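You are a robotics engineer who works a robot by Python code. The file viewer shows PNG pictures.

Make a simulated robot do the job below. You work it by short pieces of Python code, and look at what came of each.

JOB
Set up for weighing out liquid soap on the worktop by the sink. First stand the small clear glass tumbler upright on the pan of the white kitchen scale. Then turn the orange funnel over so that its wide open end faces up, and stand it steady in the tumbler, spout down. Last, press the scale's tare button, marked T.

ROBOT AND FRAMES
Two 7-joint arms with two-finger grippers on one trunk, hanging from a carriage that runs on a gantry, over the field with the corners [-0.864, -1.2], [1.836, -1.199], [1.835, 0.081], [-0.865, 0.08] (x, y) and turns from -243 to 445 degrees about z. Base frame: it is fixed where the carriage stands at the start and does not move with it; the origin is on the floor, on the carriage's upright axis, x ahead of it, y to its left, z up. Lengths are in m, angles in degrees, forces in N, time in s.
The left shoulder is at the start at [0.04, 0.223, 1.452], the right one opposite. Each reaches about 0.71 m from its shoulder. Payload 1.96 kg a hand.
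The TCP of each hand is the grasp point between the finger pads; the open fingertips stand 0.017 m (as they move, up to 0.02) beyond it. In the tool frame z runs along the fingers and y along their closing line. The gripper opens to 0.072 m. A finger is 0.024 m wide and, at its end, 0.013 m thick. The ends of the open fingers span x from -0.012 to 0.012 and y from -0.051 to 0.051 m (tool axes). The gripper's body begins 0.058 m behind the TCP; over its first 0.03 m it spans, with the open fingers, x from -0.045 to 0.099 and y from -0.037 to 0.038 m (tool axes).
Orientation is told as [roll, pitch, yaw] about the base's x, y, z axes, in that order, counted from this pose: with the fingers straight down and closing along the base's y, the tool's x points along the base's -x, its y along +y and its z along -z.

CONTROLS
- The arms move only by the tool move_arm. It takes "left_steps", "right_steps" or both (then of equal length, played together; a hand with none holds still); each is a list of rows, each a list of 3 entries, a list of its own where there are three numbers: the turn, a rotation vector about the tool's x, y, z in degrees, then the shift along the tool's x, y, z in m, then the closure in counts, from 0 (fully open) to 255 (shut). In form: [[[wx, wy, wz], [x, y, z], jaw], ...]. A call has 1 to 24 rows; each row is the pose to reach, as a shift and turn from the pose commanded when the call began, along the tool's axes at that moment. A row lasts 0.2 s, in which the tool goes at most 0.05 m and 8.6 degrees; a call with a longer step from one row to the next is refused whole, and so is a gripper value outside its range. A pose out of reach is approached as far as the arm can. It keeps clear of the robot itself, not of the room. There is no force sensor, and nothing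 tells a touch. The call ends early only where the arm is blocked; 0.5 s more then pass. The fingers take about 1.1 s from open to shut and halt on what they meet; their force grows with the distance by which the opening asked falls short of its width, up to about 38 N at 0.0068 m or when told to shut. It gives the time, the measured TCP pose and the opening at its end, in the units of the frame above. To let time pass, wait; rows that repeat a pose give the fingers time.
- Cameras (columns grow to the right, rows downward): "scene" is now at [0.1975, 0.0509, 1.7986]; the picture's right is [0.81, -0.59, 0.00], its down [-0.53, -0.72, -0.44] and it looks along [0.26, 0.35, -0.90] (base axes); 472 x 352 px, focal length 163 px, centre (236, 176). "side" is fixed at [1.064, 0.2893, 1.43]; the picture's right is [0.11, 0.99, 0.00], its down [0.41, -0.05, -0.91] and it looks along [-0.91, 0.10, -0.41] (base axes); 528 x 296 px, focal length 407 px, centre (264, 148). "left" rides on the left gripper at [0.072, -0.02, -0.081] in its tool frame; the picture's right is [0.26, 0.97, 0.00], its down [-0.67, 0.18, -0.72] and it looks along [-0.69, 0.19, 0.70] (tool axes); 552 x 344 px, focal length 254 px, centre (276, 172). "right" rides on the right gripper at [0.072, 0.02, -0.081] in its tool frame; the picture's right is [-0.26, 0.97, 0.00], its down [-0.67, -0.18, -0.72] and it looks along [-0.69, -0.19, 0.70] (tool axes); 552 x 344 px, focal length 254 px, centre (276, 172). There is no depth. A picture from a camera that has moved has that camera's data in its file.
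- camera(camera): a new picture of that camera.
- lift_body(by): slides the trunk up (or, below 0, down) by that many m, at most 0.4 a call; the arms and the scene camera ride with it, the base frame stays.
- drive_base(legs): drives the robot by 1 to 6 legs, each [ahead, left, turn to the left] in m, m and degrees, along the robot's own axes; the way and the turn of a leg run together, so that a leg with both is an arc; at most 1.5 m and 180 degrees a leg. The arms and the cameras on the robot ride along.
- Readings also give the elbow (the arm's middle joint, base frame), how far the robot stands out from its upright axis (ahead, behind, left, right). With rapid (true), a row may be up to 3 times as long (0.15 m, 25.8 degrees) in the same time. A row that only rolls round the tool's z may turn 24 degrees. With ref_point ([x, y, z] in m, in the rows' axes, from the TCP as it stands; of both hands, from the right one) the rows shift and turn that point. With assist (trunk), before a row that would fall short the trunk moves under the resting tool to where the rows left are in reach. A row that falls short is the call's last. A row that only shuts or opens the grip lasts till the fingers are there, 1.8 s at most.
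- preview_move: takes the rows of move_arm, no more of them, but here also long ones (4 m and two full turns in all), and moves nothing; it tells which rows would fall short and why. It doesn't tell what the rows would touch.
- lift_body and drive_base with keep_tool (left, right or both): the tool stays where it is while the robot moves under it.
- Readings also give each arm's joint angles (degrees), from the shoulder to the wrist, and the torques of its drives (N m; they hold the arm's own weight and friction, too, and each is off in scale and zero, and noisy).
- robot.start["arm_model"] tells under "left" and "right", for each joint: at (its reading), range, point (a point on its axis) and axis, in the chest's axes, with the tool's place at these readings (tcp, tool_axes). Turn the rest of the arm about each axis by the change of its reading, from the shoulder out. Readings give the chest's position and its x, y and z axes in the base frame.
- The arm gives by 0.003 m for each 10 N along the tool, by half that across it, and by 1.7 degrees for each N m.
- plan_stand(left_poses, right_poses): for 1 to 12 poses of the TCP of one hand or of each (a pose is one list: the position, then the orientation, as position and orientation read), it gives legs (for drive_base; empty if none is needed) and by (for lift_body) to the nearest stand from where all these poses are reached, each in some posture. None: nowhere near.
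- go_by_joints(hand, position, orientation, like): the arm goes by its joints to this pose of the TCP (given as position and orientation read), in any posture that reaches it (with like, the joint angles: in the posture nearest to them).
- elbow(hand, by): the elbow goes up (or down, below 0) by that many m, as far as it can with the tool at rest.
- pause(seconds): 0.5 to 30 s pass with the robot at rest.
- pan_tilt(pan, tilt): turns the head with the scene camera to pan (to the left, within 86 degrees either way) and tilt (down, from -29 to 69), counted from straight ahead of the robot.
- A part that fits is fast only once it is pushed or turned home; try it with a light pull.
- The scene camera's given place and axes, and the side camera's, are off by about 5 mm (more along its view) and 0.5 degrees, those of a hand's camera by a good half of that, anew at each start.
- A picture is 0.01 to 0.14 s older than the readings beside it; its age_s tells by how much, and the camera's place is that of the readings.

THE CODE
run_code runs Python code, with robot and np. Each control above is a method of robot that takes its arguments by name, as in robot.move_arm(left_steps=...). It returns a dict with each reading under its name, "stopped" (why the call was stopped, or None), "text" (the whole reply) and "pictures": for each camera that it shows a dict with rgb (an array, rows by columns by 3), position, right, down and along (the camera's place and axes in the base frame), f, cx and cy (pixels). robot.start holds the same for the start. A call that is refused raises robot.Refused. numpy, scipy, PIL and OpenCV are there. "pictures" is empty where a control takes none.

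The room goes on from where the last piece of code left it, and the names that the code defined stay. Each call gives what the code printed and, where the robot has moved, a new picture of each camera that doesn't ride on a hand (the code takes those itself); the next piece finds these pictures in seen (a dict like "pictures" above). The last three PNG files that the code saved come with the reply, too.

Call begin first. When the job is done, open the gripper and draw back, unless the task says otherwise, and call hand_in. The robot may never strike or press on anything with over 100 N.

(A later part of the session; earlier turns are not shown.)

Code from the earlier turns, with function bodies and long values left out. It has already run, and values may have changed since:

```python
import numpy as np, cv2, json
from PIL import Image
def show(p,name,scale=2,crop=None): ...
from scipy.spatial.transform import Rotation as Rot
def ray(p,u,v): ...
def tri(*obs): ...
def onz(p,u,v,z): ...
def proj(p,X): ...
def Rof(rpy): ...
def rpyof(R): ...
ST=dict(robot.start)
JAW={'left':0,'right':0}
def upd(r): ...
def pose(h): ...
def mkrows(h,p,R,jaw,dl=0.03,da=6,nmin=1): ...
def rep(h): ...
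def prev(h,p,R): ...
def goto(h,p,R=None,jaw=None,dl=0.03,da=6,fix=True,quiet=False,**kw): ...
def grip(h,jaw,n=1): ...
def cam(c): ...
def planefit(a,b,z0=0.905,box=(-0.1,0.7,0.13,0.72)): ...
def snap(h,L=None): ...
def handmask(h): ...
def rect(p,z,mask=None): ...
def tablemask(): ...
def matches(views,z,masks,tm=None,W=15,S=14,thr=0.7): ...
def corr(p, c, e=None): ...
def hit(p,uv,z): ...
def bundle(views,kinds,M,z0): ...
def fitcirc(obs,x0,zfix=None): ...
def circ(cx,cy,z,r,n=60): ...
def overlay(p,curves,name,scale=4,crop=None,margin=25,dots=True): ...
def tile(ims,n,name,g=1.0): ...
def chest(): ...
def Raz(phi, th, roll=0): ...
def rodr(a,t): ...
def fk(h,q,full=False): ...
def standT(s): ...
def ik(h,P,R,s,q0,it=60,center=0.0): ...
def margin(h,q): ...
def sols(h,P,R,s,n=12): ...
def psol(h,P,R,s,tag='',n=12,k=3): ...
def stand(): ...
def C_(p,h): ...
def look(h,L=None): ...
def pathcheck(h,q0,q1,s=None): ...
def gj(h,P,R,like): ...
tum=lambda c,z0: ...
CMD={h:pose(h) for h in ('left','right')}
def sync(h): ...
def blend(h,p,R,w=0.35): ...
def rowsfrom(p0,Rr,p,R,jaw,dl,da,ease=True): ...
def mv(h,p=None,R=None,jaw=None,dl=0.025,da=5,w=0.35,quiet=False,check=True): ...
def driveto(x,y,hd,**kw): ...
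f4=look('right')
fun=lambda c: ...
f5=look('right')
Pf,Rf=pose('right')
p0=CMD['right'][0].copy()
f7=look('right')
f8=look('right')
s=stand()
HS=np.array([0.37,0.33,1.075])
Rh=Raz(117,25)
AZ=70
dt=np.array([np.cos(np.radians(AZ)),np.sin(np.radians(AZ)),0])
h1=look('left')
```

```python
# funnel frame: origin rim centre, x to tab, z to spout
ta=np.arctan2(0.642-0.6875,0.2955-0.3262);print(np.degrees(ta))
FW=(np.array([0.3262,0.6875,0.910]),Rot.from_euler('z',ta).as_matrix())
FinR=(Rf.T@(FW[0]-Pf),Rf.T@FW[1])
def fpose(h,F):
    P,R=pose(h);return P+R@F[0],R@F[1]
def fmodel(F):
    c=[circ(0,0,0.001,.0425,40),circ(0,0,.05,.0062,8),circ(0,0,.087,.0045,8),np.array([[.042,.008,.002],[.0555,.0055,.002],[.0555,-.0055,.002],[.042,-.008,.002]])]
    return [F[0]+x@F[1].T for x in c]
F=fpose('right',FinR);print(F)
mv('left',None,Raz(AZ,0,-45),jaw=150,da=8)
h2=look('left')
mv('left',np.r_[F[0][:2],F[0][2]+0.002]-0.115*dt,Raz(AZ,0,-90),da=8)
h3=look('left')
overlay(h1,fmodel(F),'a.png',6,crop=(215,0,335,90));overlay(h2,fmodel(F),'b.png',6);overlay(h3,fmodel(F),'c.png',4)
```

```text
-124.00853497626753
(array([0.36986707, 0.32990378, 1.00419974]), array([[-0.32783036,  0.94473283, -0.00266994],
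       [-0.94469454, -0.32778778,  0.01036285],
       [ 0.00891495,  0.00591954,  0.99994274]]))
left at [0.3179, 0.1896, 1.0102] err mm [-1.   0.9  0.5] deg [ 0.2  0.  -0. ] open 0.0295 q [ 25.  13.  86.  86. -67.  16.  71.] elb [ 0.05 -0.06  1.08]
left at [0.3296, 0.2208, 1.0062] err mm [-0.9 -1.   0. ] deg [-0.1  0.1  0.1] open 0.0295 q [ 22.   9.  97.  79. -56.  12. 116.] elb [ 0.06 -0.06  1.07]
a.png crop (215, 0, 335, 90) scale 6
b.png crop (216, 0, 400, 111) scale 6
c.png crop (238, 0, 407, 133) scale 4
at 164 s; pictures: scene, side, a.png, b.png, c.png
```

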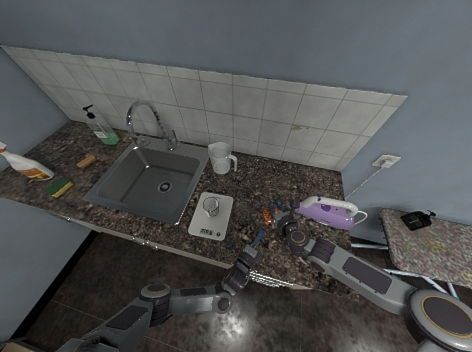

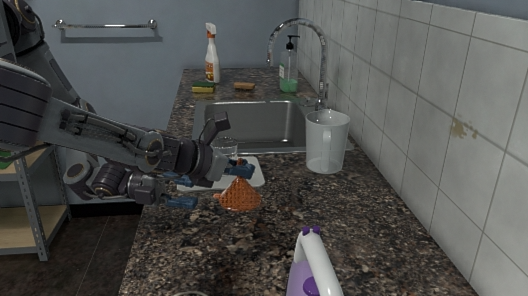

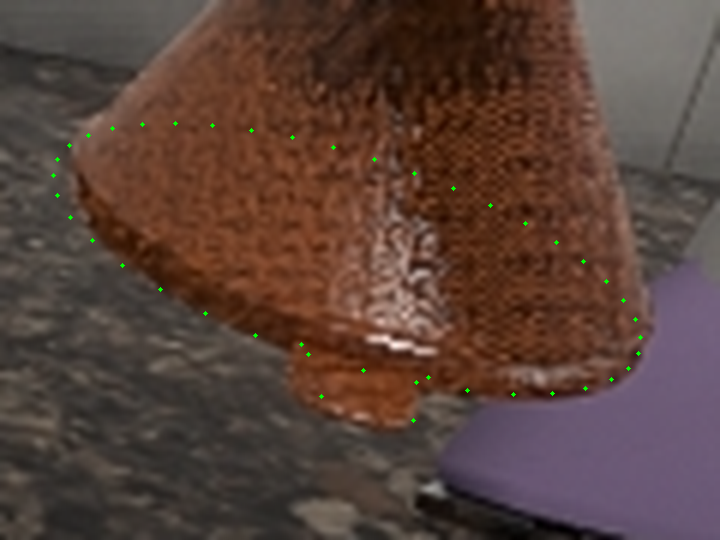

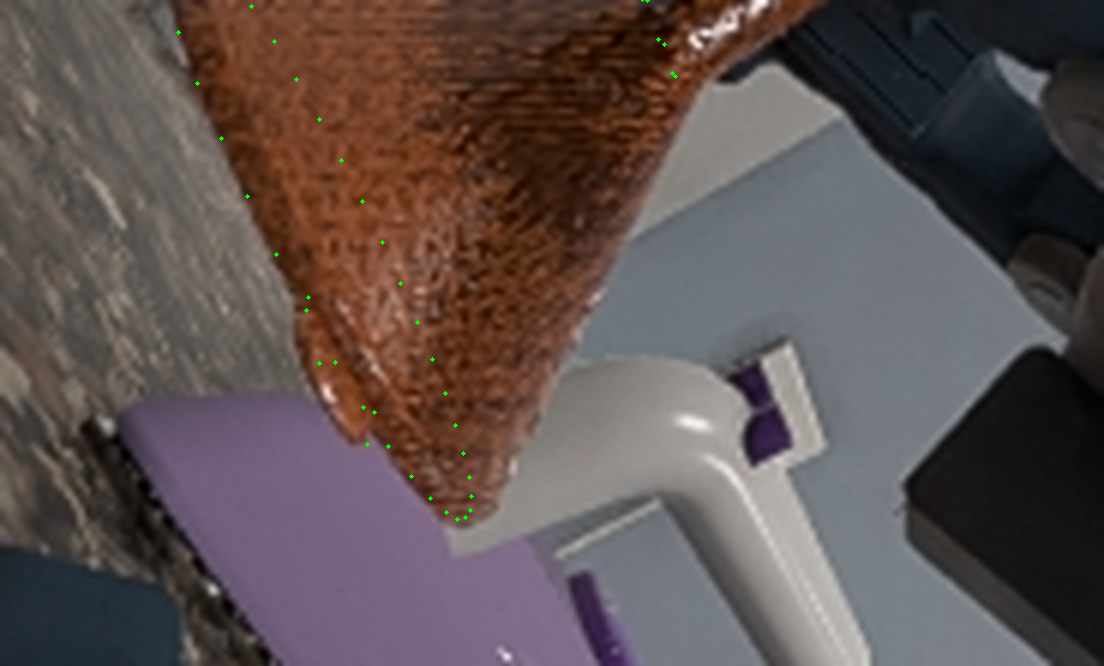

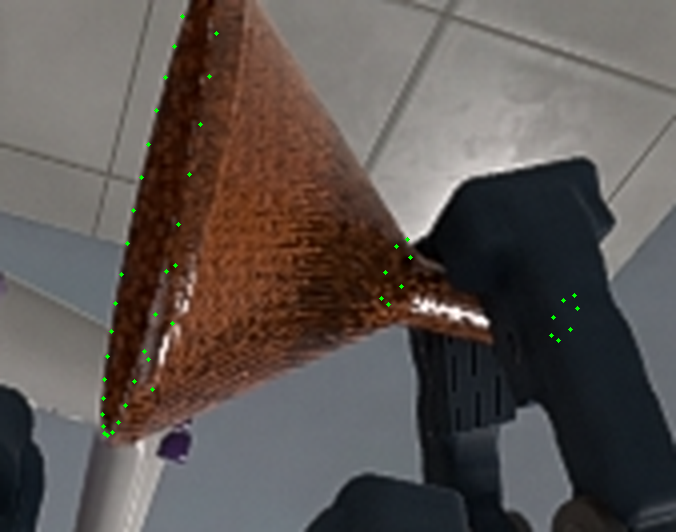

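```python
def gridtool(p,xplane,name,crop,scale,g=0.6,h='left'):
    P,R=p['tcp']
    im=Image.fromarray((255*(p['rgb']/255.)**g).astype(np.uint8)).crop(crop);im=np.array(im.resize((im.width*scale,im.height*scale),Image.LANCZOS))
    for z in (-0.005,0,0.005,0.01,0.015,0.02):
        for y in np.arange(-0.02,0.0201,0.005):
            q=(proj(p,P+R@np.array([xplane,y,z]))-crop[:2])*scale
            cv2.circle(im,(int(q[0]),int(q[1])),2,(255,0,0) if abs(y)<1e-6 else (0,255,0),-1)
        cv2.putText(im,'%d'%(z*1000),(int(q[0])+5,int(q[1])),0,0.5,(255,255,0),1)
    Image.fromarray(im).save(name)
grip('left',255);k1=look('left');gridtool(k1,0.010,'a.png',(210,80,360,220),7)
gridtool(h3,0.010,'b.png',(170,70,400,220),5)
show(look('right'),'c.png',2)
```

```text
left [0.3297, 0.2208, 1.0062] [89.9, 0.1, -19.9] open 0.0 q [22.2, 9.1, 97.4, 79.1, -56.2, 11.6, 116.1] elb [0.0605, -0.0642, 1.0744]
at 164 s; pictures: scene, side, a.png, b.png, c.png
```

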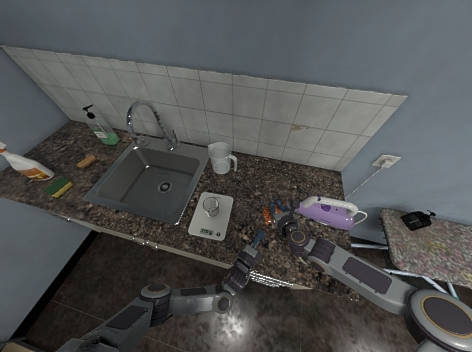

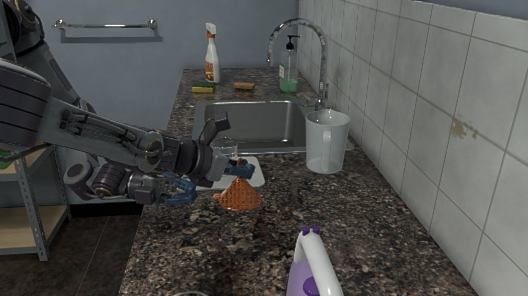

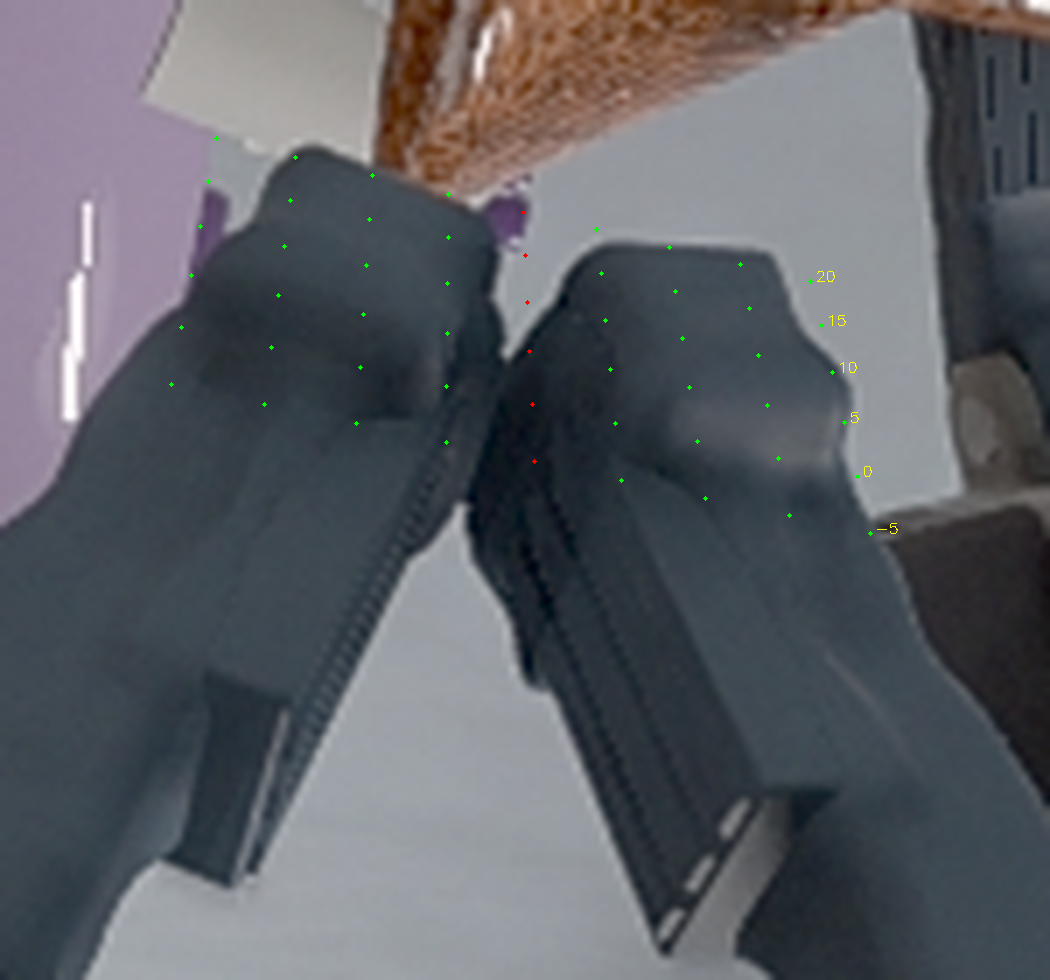

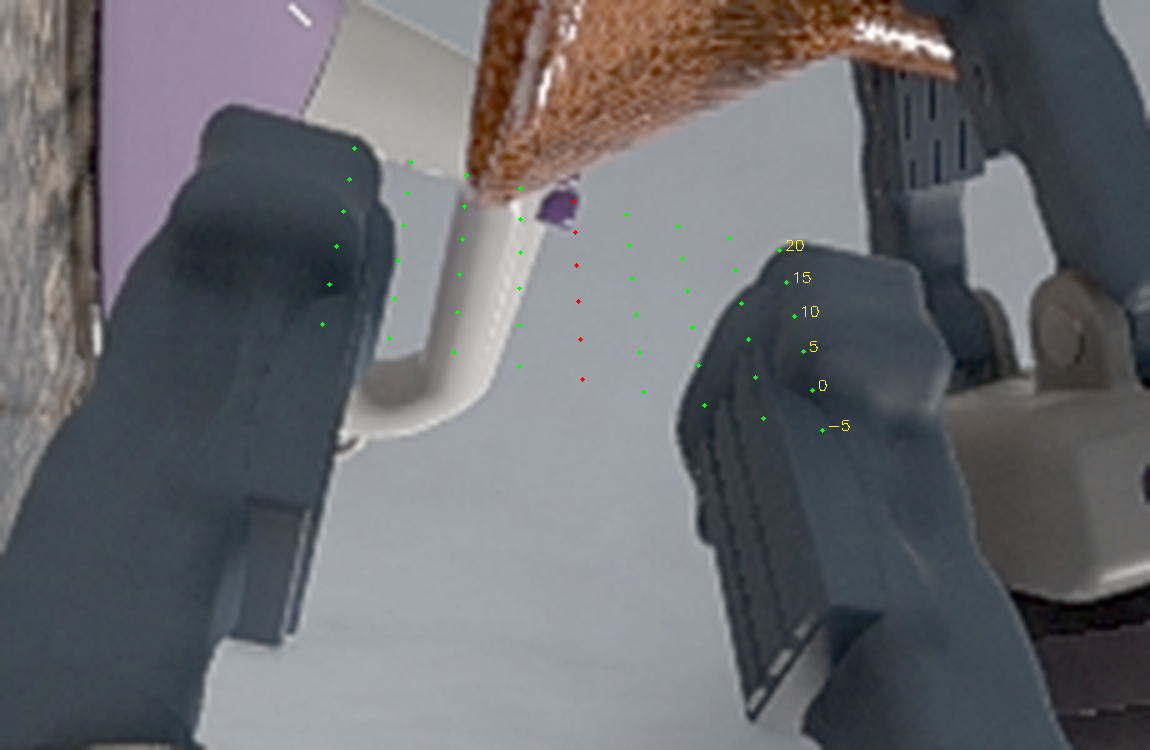

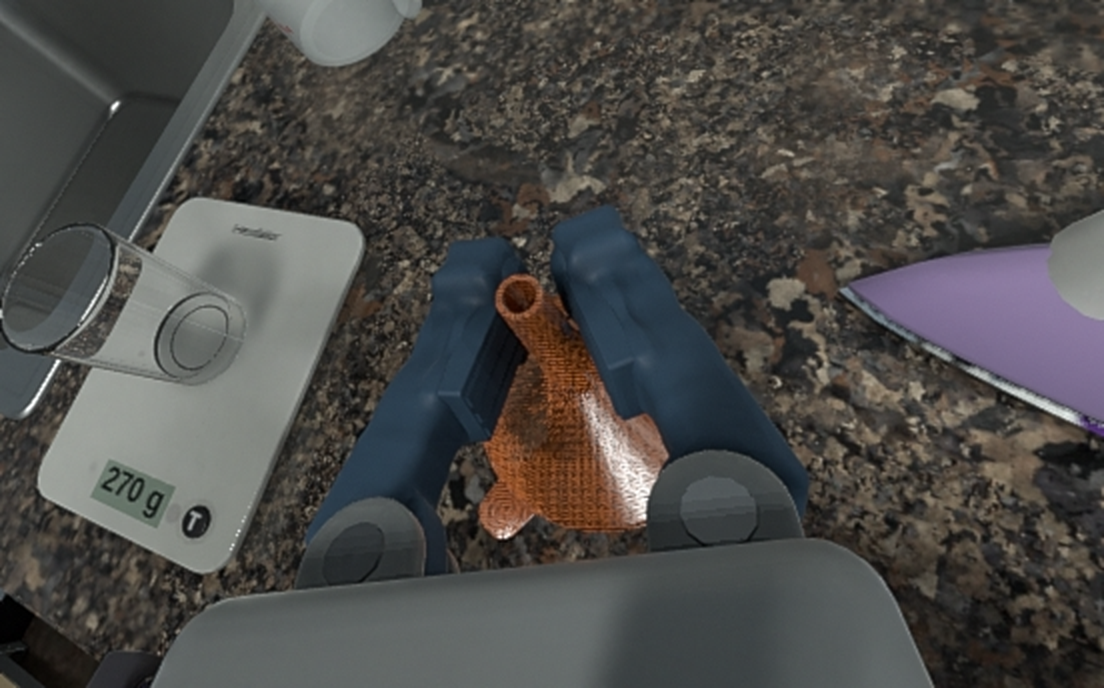

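```python
grip('left',190)
b=np.radians(10);up=np.array([0,0,1.])
fx=-dt*np.cos(b)+up*np.sin(b);fz=dt*np.sin(b)+up*np.cos(b)
Ft=(np.array([0.37,0.33,0.975]),np.stack([fx,np.cross(fz,fx),fz],1))
def handfor(Ft,Fin): R=Ft[1]@Fin[1].T;return Ft[0]-R@Fin[0],R
Pn,Rn=handfor(Ft,FinR);print(Pn,rpyof(Rn))
mv('right',Pn,Rn,dl=0.012,da=3,w=0.2)
F=(CMD['right'][0]+CMD['right'][1]@FinR[0],CMD['right'][1]@FinR[1])
bite=F[0]+F[1]@np.array([0.049,0,0.001]);print(bite)
RL=Raz(AZ,0,-90);PT=bite-0.0095*dt
mv('left',PT-0.045*dt,RL,dl=0.012,w=0.2)
mv('left',PT-0.022*dt,RL,dl=0.006,w=0.2)
h4=look('left');r4=look('right');F=fpose('right',FinR)
overlay(h4,fmodel(F),'a.png',5,crop=(190,20,400,220));overlay(r4,fmodel(F),'b.png',6,crop=(200,190,340,310))
show(cam('side'),'s.png',7,(150,160,290,250))
```

```text
left [0.3297, 0.2208, 1.0062] [89.9, 0.1, -19.9] open 0.0181 q [22.2, 9.1, 97.3, 79.1, -56.2, 11.6, 116.1] elb [0.0605, -0.0642, 1.0744]
[0.37374085 0.34107799 1.04513568] [-13.81108382  57.6563307  -76.21952691]
right at [0.375, 0.3421, 1.0468] err mm [1.3 1.  1.7] deg [ 0.1 -0.1  0.1] open 0.0057 q [ 86.  30.  59.  87.   1.  24. 112.] elb [0.63 0.07 1.28]
[0.35385552 0.28502696 0.9848058 ]
left at [0.3367, 0.235, 0.9847] err mm [ 1.5  1.2 -0.1] deg [0.1 0.1 0.1] open 0.0181 q [ 22.   5.  98.  68. -54.   7. 121.] elb [ 0.08 -0.06  1.08]
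left at [0.3442, 0.2563, 0.986] err mm [1.1 0.9 1.2] deg [0.  0.1 0.1] open 0.0181 q [ 25.   2. 100.  62. -52.   6. 124.] elb [ 0.1  -0.05  1.08]
a.png crop (190, 20, 400, 220) scale 5
b.png crop (200, 190, 340, 310) scale 6
at 170 s; pictures: scene, side, a.png, b.png, s.png
```

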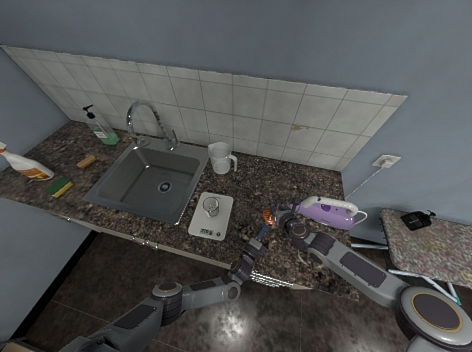

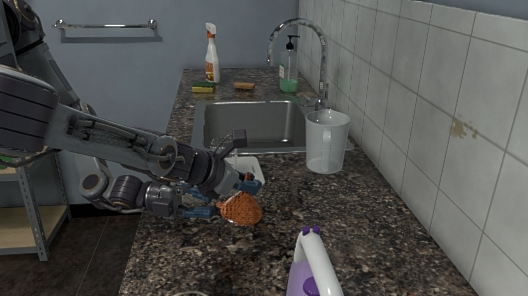

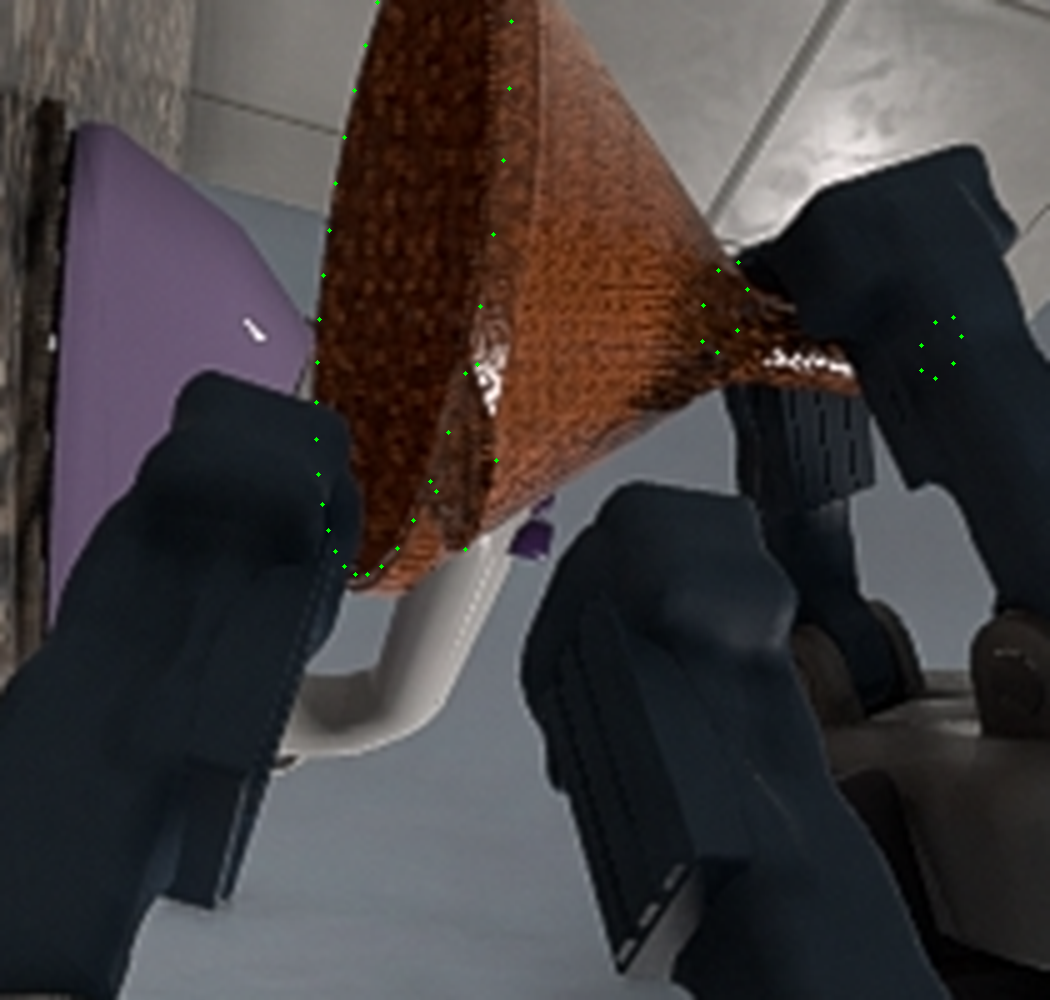

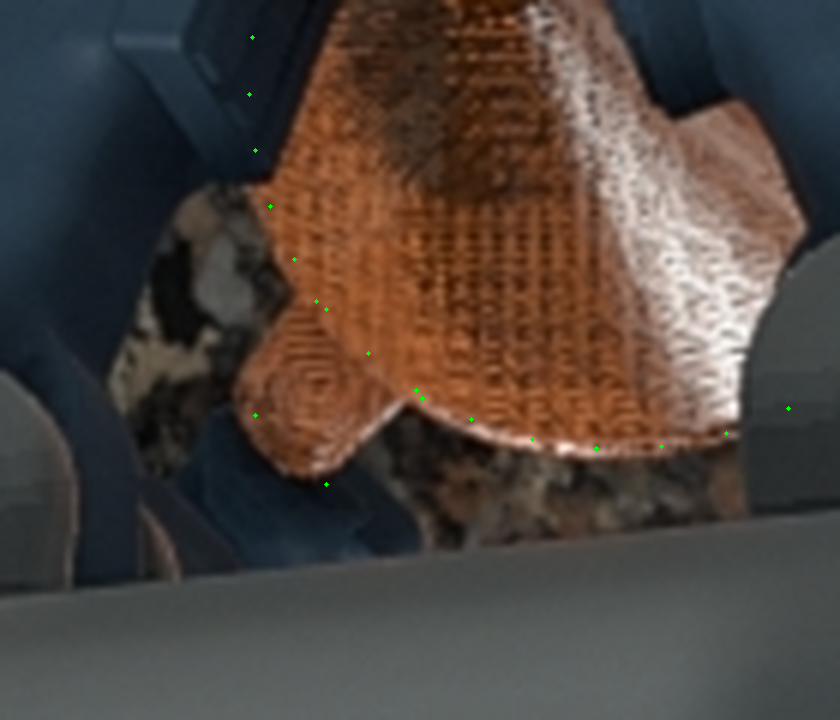

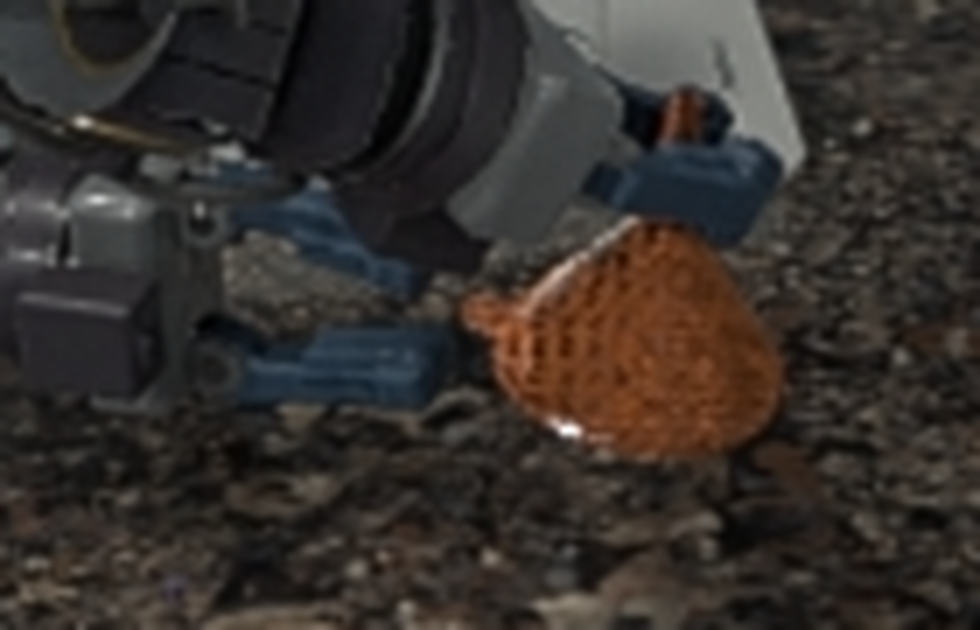

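```python
P,R=pose('left')
for a,b_ in [((495,452),(238,402)),((462,545),(300,476))]:
    x,e=tri((h4,190+a[0]/5,20+a[1]/5),(r4,200+b_[0]/6,190+b_[1]/6));print(R.T@(x-P),e)
F=fpose('right',FinR)
for q in ([.0555,0,.001],[.0415,0,.001],[.0415,0,.0045]): print(q,(R.T@(F[0]+F[1]@q-P)).round(4))
print(R.round(2))
```

```text
[0.00758763 0.00128676 0.02447983] [0.0006, 0.0006]
[-0.00291962  0.0009051   0.02307199] [0.0006, 0.0006]
[0.0555, 0, 0.001] [-0.0001  0.0009  0.0251]
[0.0415, 0, 0.001] [-0.0001 -0.0015  0.0389]
[0.0415, 0, 0.0045] [-0.0001  0.002   0.0395]
[[-0.94  0.    0.34]
 [ 0.34 -0.    0.94]
 [ 0.    1.   -0.  ]]
at 170 s; pictures: none, as the robot has not moved
```

```python
def mvt(h,d,**kw): p,R=CMD[h];mv(h,p+R@np.array(d,float),R,**kw)
mvt('left',[0.002,0,0.021],dl=0.005,w=0.0)
grip('left',228)
h5=look('left');r5=look('right')
def br(p,g=0.65): q=dict(p);q['rgb']=(255*(p['rgb']/255.)**g).astype(np.uint8);return q
show(br(h5),'a.png',7,(210,70,360,210));show(br(r5),'b.png',7,(210,200,320,300))
show(cam('side'),'s.png',9,(180,170,280,240))
```

```text
left at [0.3483, 0.2753, 0.9852] err mm [-0.3 -0.7  0.2] deg [0.  0.1 0.1] open 0.0181 q [ 27.  -2. 102.  55. -49.   4. 127.] elb [ 0.11 -0.04  1.09]
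left [0.3483, 0.2754, 0.9852] [90.0, 0.1, -19.9] open 0.0078 q [27.2, -1.6, 102.1, 55.2, -48.9, 4.5, 126.7] elb [0.1093, -0.0421, 1.0881]
at 172 s; pictures: scene, side, a.png, b.png, s.png
```

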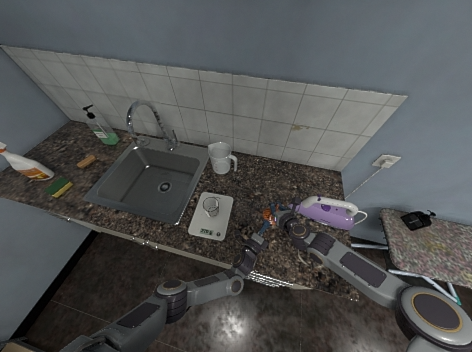

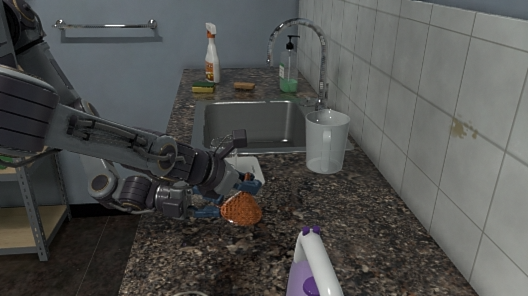

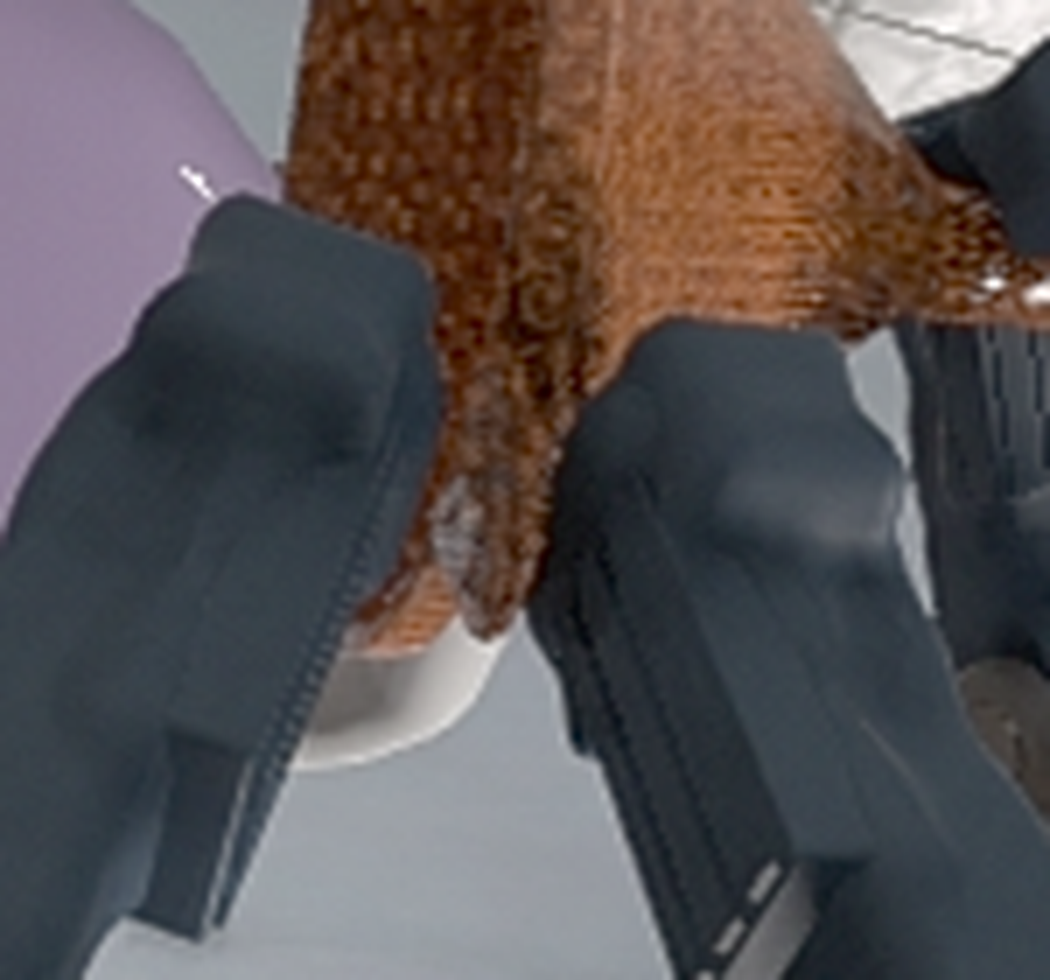

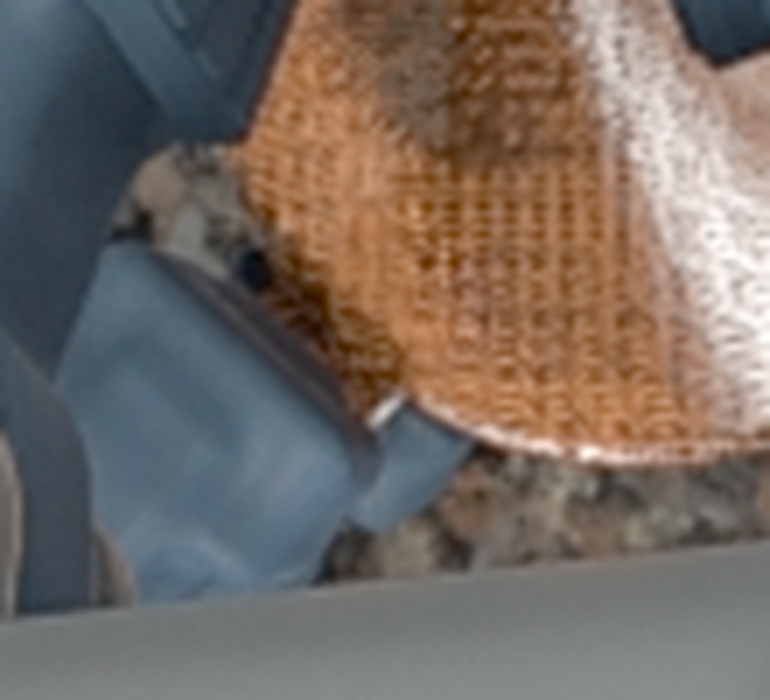

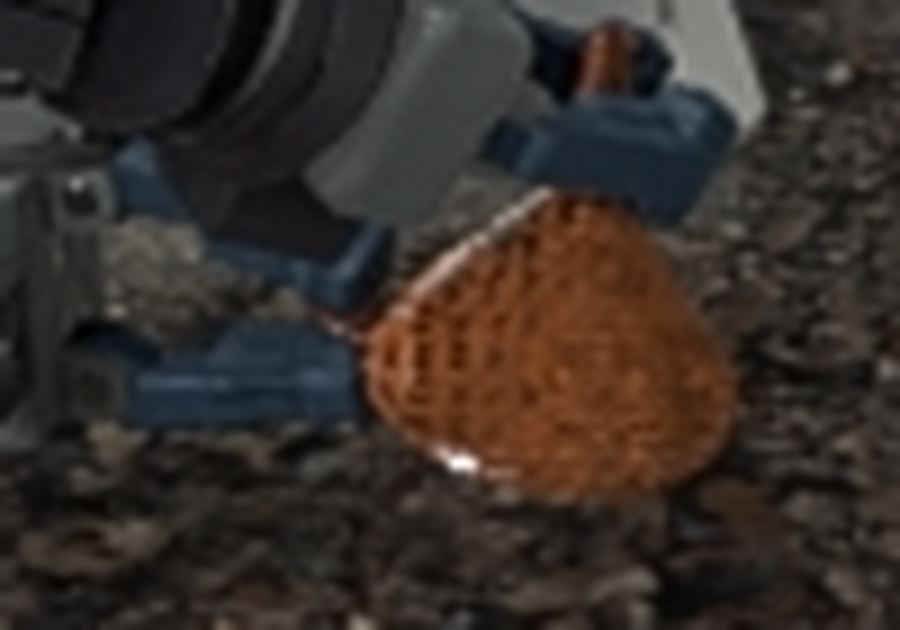

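```python
mvt('left',[0,0,0.0015],w=0.0)
grip('left',255,2)
h6=look('left');r6=look('right')
show(br(h6),'a.png',4,(190,0,420,220));show(br(r6),'b.png',4,(190,100,380,300))
print(ST['left_joint torques'],ST['right_joint torques'])
```

```text
left at [0.3491, 0.278, 0.9842] err mm [-0.   0.6 -0.8] deg [0.1 0.  0.1] open 0.0078 q [ 27.  -2. 102.  54. -49.   4. 127.] elb [ 0.11 -0.04  1.09]
left [0.3487, 0.2783, 0.9849] [90.3, -0.1, -19.9] open 0.0017 q [27.3, -2.2, 102.3, 53.9, -48.9, 3.7, 127.3] elb [0.1136, -0.0388, 1.087]
[9.07, -5.16, 1.69, 4.75, -0.85, -0.5, -0.02] [15.11, -0.86, 6.97, 0.33, -1.86, 0.25, 0.29]
at 174 s; pictures: scene, side, a.png, b.png
```

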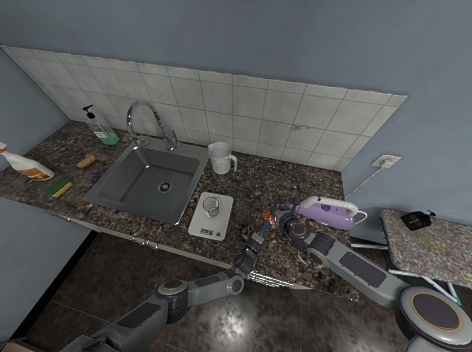

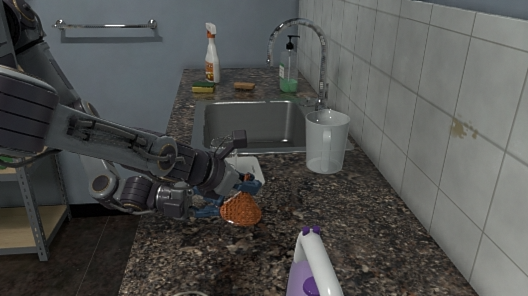

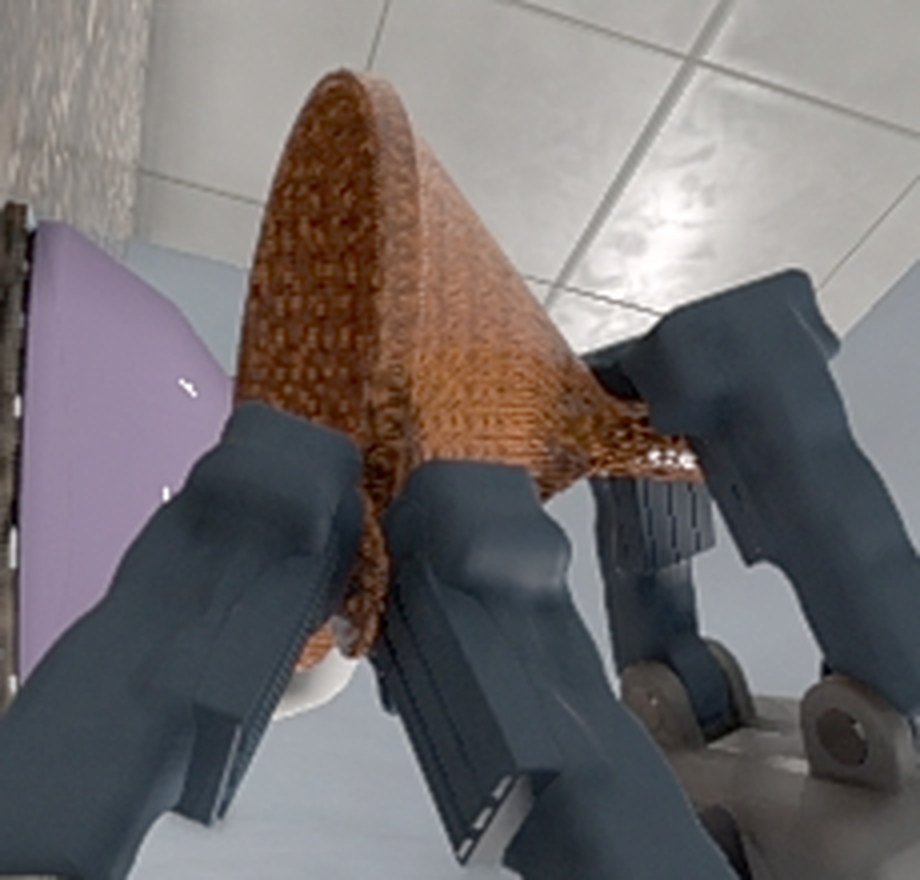

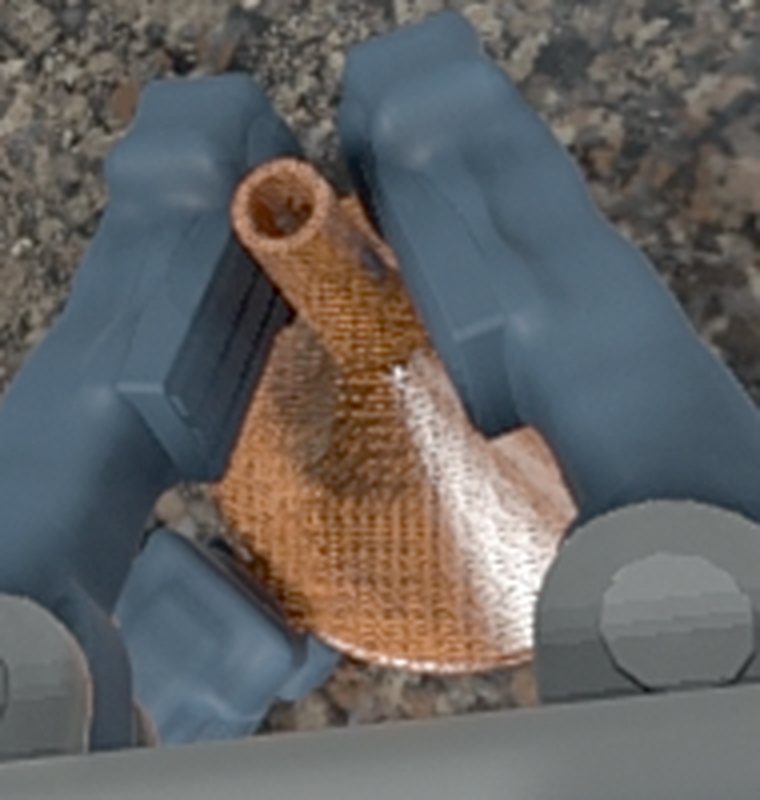

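```python
F=fpose('right',FinR);P,R=pose('left');FinL=(R.T@(F[0]-P),R.T@F[1])
grip('right',215);grip('right',130)
upd(robot.pause(seconds=1.0))
h7=look('left');r7=look('right')
show(br(h7),'a.png',4,(190,0,450,220));show(br(r7),'b.png',4,(170,90,400,300));rep('left')
```

```text
right [0.3751, 0.3423, 1.0477] [-13.6, 57.7, -75.9] open 0.011 q [86.6, 29.7, 59.2, 87.1, 1.3, 24.1, 112.3] elb [0.6293, 0.0689, 1.2854]
right [0.375, 0.342, 1.0462] [-13.6, 57.7, -75.9] open 0.0348 q [86.4, 29.6, 59.1, 87.0, 1.1, 24.1, 112.3] elb [0.6314, 0.0727, 1.2874]
left [0.3487, 0.2783, 0.9835] [90.0, 0.0, -19.9] open 0.0017 q [27.4, -2.1, 102.3, 54.1, -48.6, 4.1, 127.1] elb [0.1129, -0.0386, 1.0871]
at 176 s; pictures: scene, side, a.png, b.png
```

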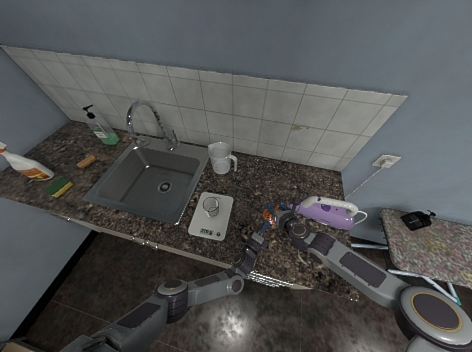

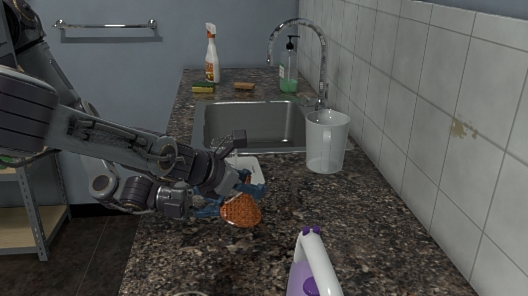

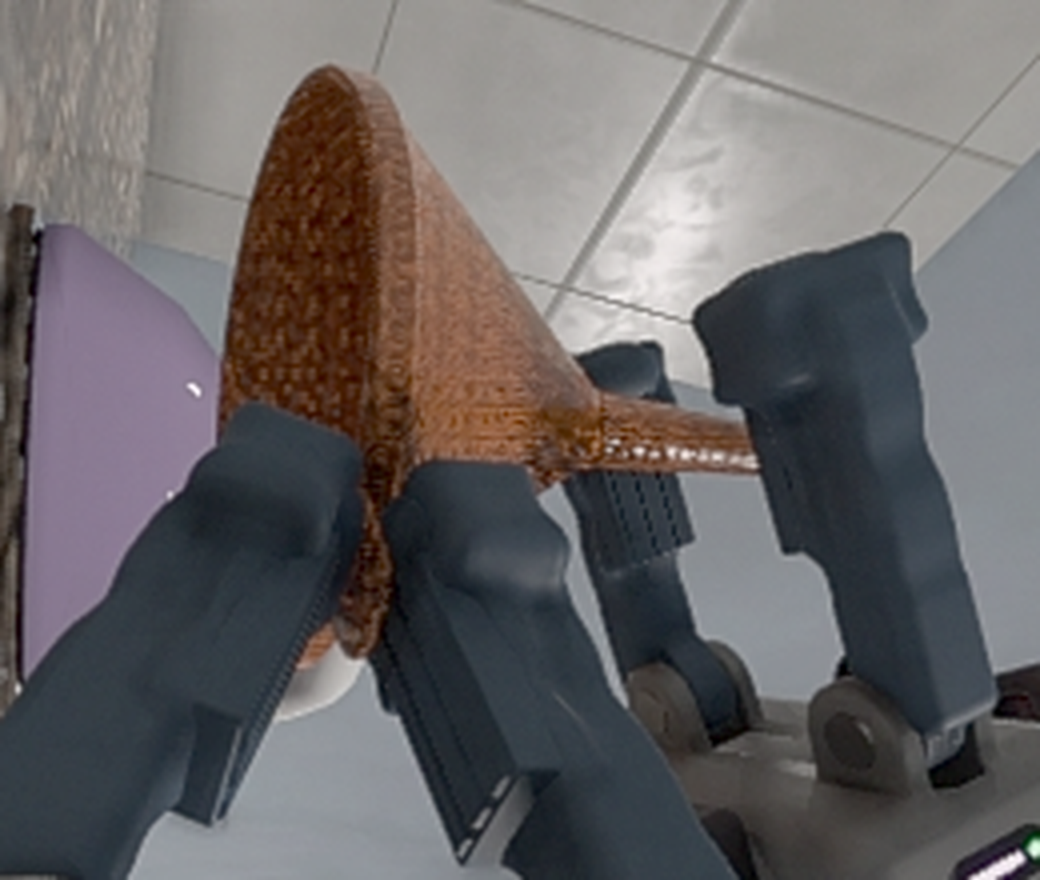

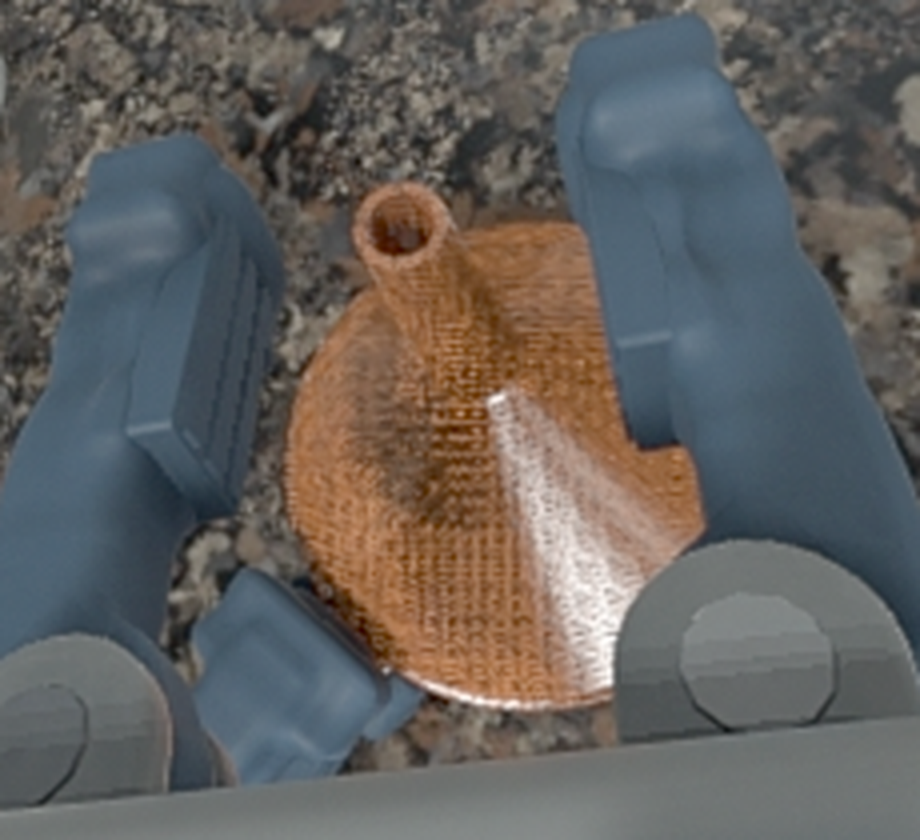

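```python
grip('right',60)
p,R=CMD['right'];mv('right',p-0.05*R[:,2]+[0,0,0.02],R,dl=0.01)
mv('right',[0.52,0.27,1.17],Raz(130,25),jaw=0)
h8=look('left')
mv('left',CMD['left'][0]+[-0.02,0,0.08],dl=0.012)
h9=look('left')
mv('left',None,Raz(AZ,0,0),da=6)
h10=look('left')
tile([cv2.resize(br(g)['rgb'][0:200,200:440],None,fx=2.2,fy=2.2,interpolation=cv2.INTER_LANCZOS4) for g in (h8,h9,h10)],3,'a.png')
```

```text
right [0.375, 0.342, 1.0463] [-13.6, 57.7, -75.9] open 0.0549 q [86.4, 29.6, 59.1, 87.0, 1.1, 24.1, 112.3] elb [0.6314, 0.0727, 1.2874]
right at [0.3945, 0.3043, 1.0902] err mm [-0.9  0.  -1.2] deg [ 0.1 -0.1  0.1] open 0.0549 q [ 94.  40.  59. 105.   6.  30. 113.] elb [0.67 0.05 1.32]
right at [0.5197, 0.2707, 1.1695] err mm [-0.3  0.7 -0.5] deg [-0.1  0.1 -0.2] open 0.0721 q [111.  72.  53. 114.   7.  -0.  89.] elb [ 0.76 -0.07  1.34]
left at [0.3291, 0.2766, 1.065] err mm [-0.  -0.8 -0. ] deg [-0.  -0.   0.1] open 0.0017 q [ 30.  10. 104.  84. -47.  20. 117.] elb [ 0.06 -0.03  1.09]
left at [0.3295, 0.2791, 1.0645] err mm [ 0.4  2.  -0.5] deg [ 0.1 -0.3  0.2] open 0.0017 q [ 47.  12.  79.  80. -59.  32.  43.] elb [0.05 0.02 1.13]
at 187 s; pictures: scene, side, a.png
```

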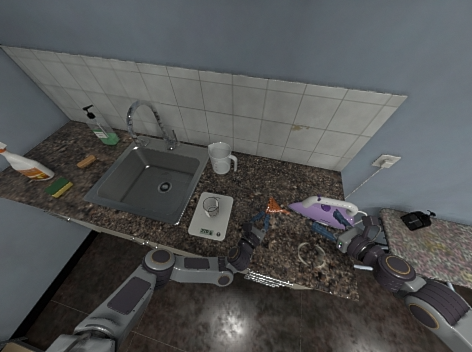

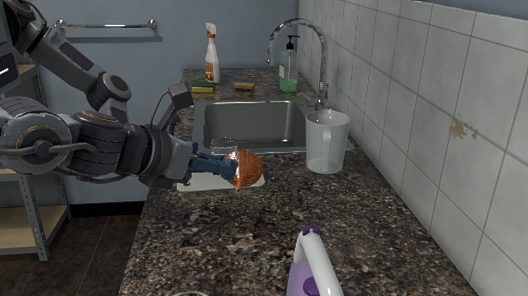

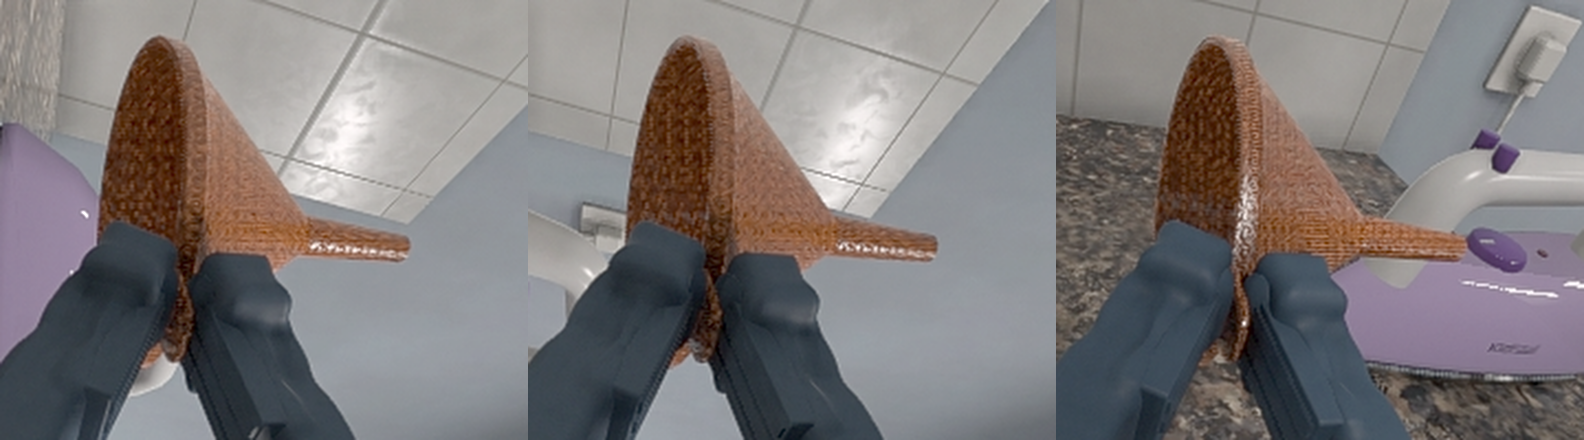

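```python
mv('left',CMD['left'][0]+[-0.01,0,0.03],Raz(AZ,6,90),da=6)
mv('left',[0.30,0.26,1.135],Raz(AZ,11,90),da=4,dl=0.015)
h11=look('left');r11=look('right')
F=fpose('left',FinL);print(F)
overlay(br(h11),fmodel(F),'a.png',5);overlay(r11,fmodel(F),'b.png',2,crop=(0,0,552,344))
```

```text
left at [0.3199, 0.2766, 1.0938] err mm [ 0.7 -1.2 -1. ] deg [-0.2 -0.2 -0. ] open 0.0017 q [ 72.  14.  55.  93. -57.  56. -26.] elb [0.04 0.08 1.22]
left at [0.2989, 0.2598, 1.1341] err mm [-1.1 -0.2 -0.9] deg [ 0.2 -0.2  0. ] open 0.0017 q [ 77.  23.  62. 109. -48.  63. -27.] elb [-0.    0.08  1.25]
(array([0.31614852, 0.31587152, 1.13265426]), array([[-0.3427687 , -0.93941698, -0.00231582],
       [-0.93936163,  0.34277386, -0.01028625],
       [ 0.01045688, -0.00135041, -0.99994441]]))
a.png crop (222, 0, 410, 191) scale 5
b.png crop (0, 0, 552, 344) scale 2
at 193 s; pictures: scene, side, a.png, b.png
```

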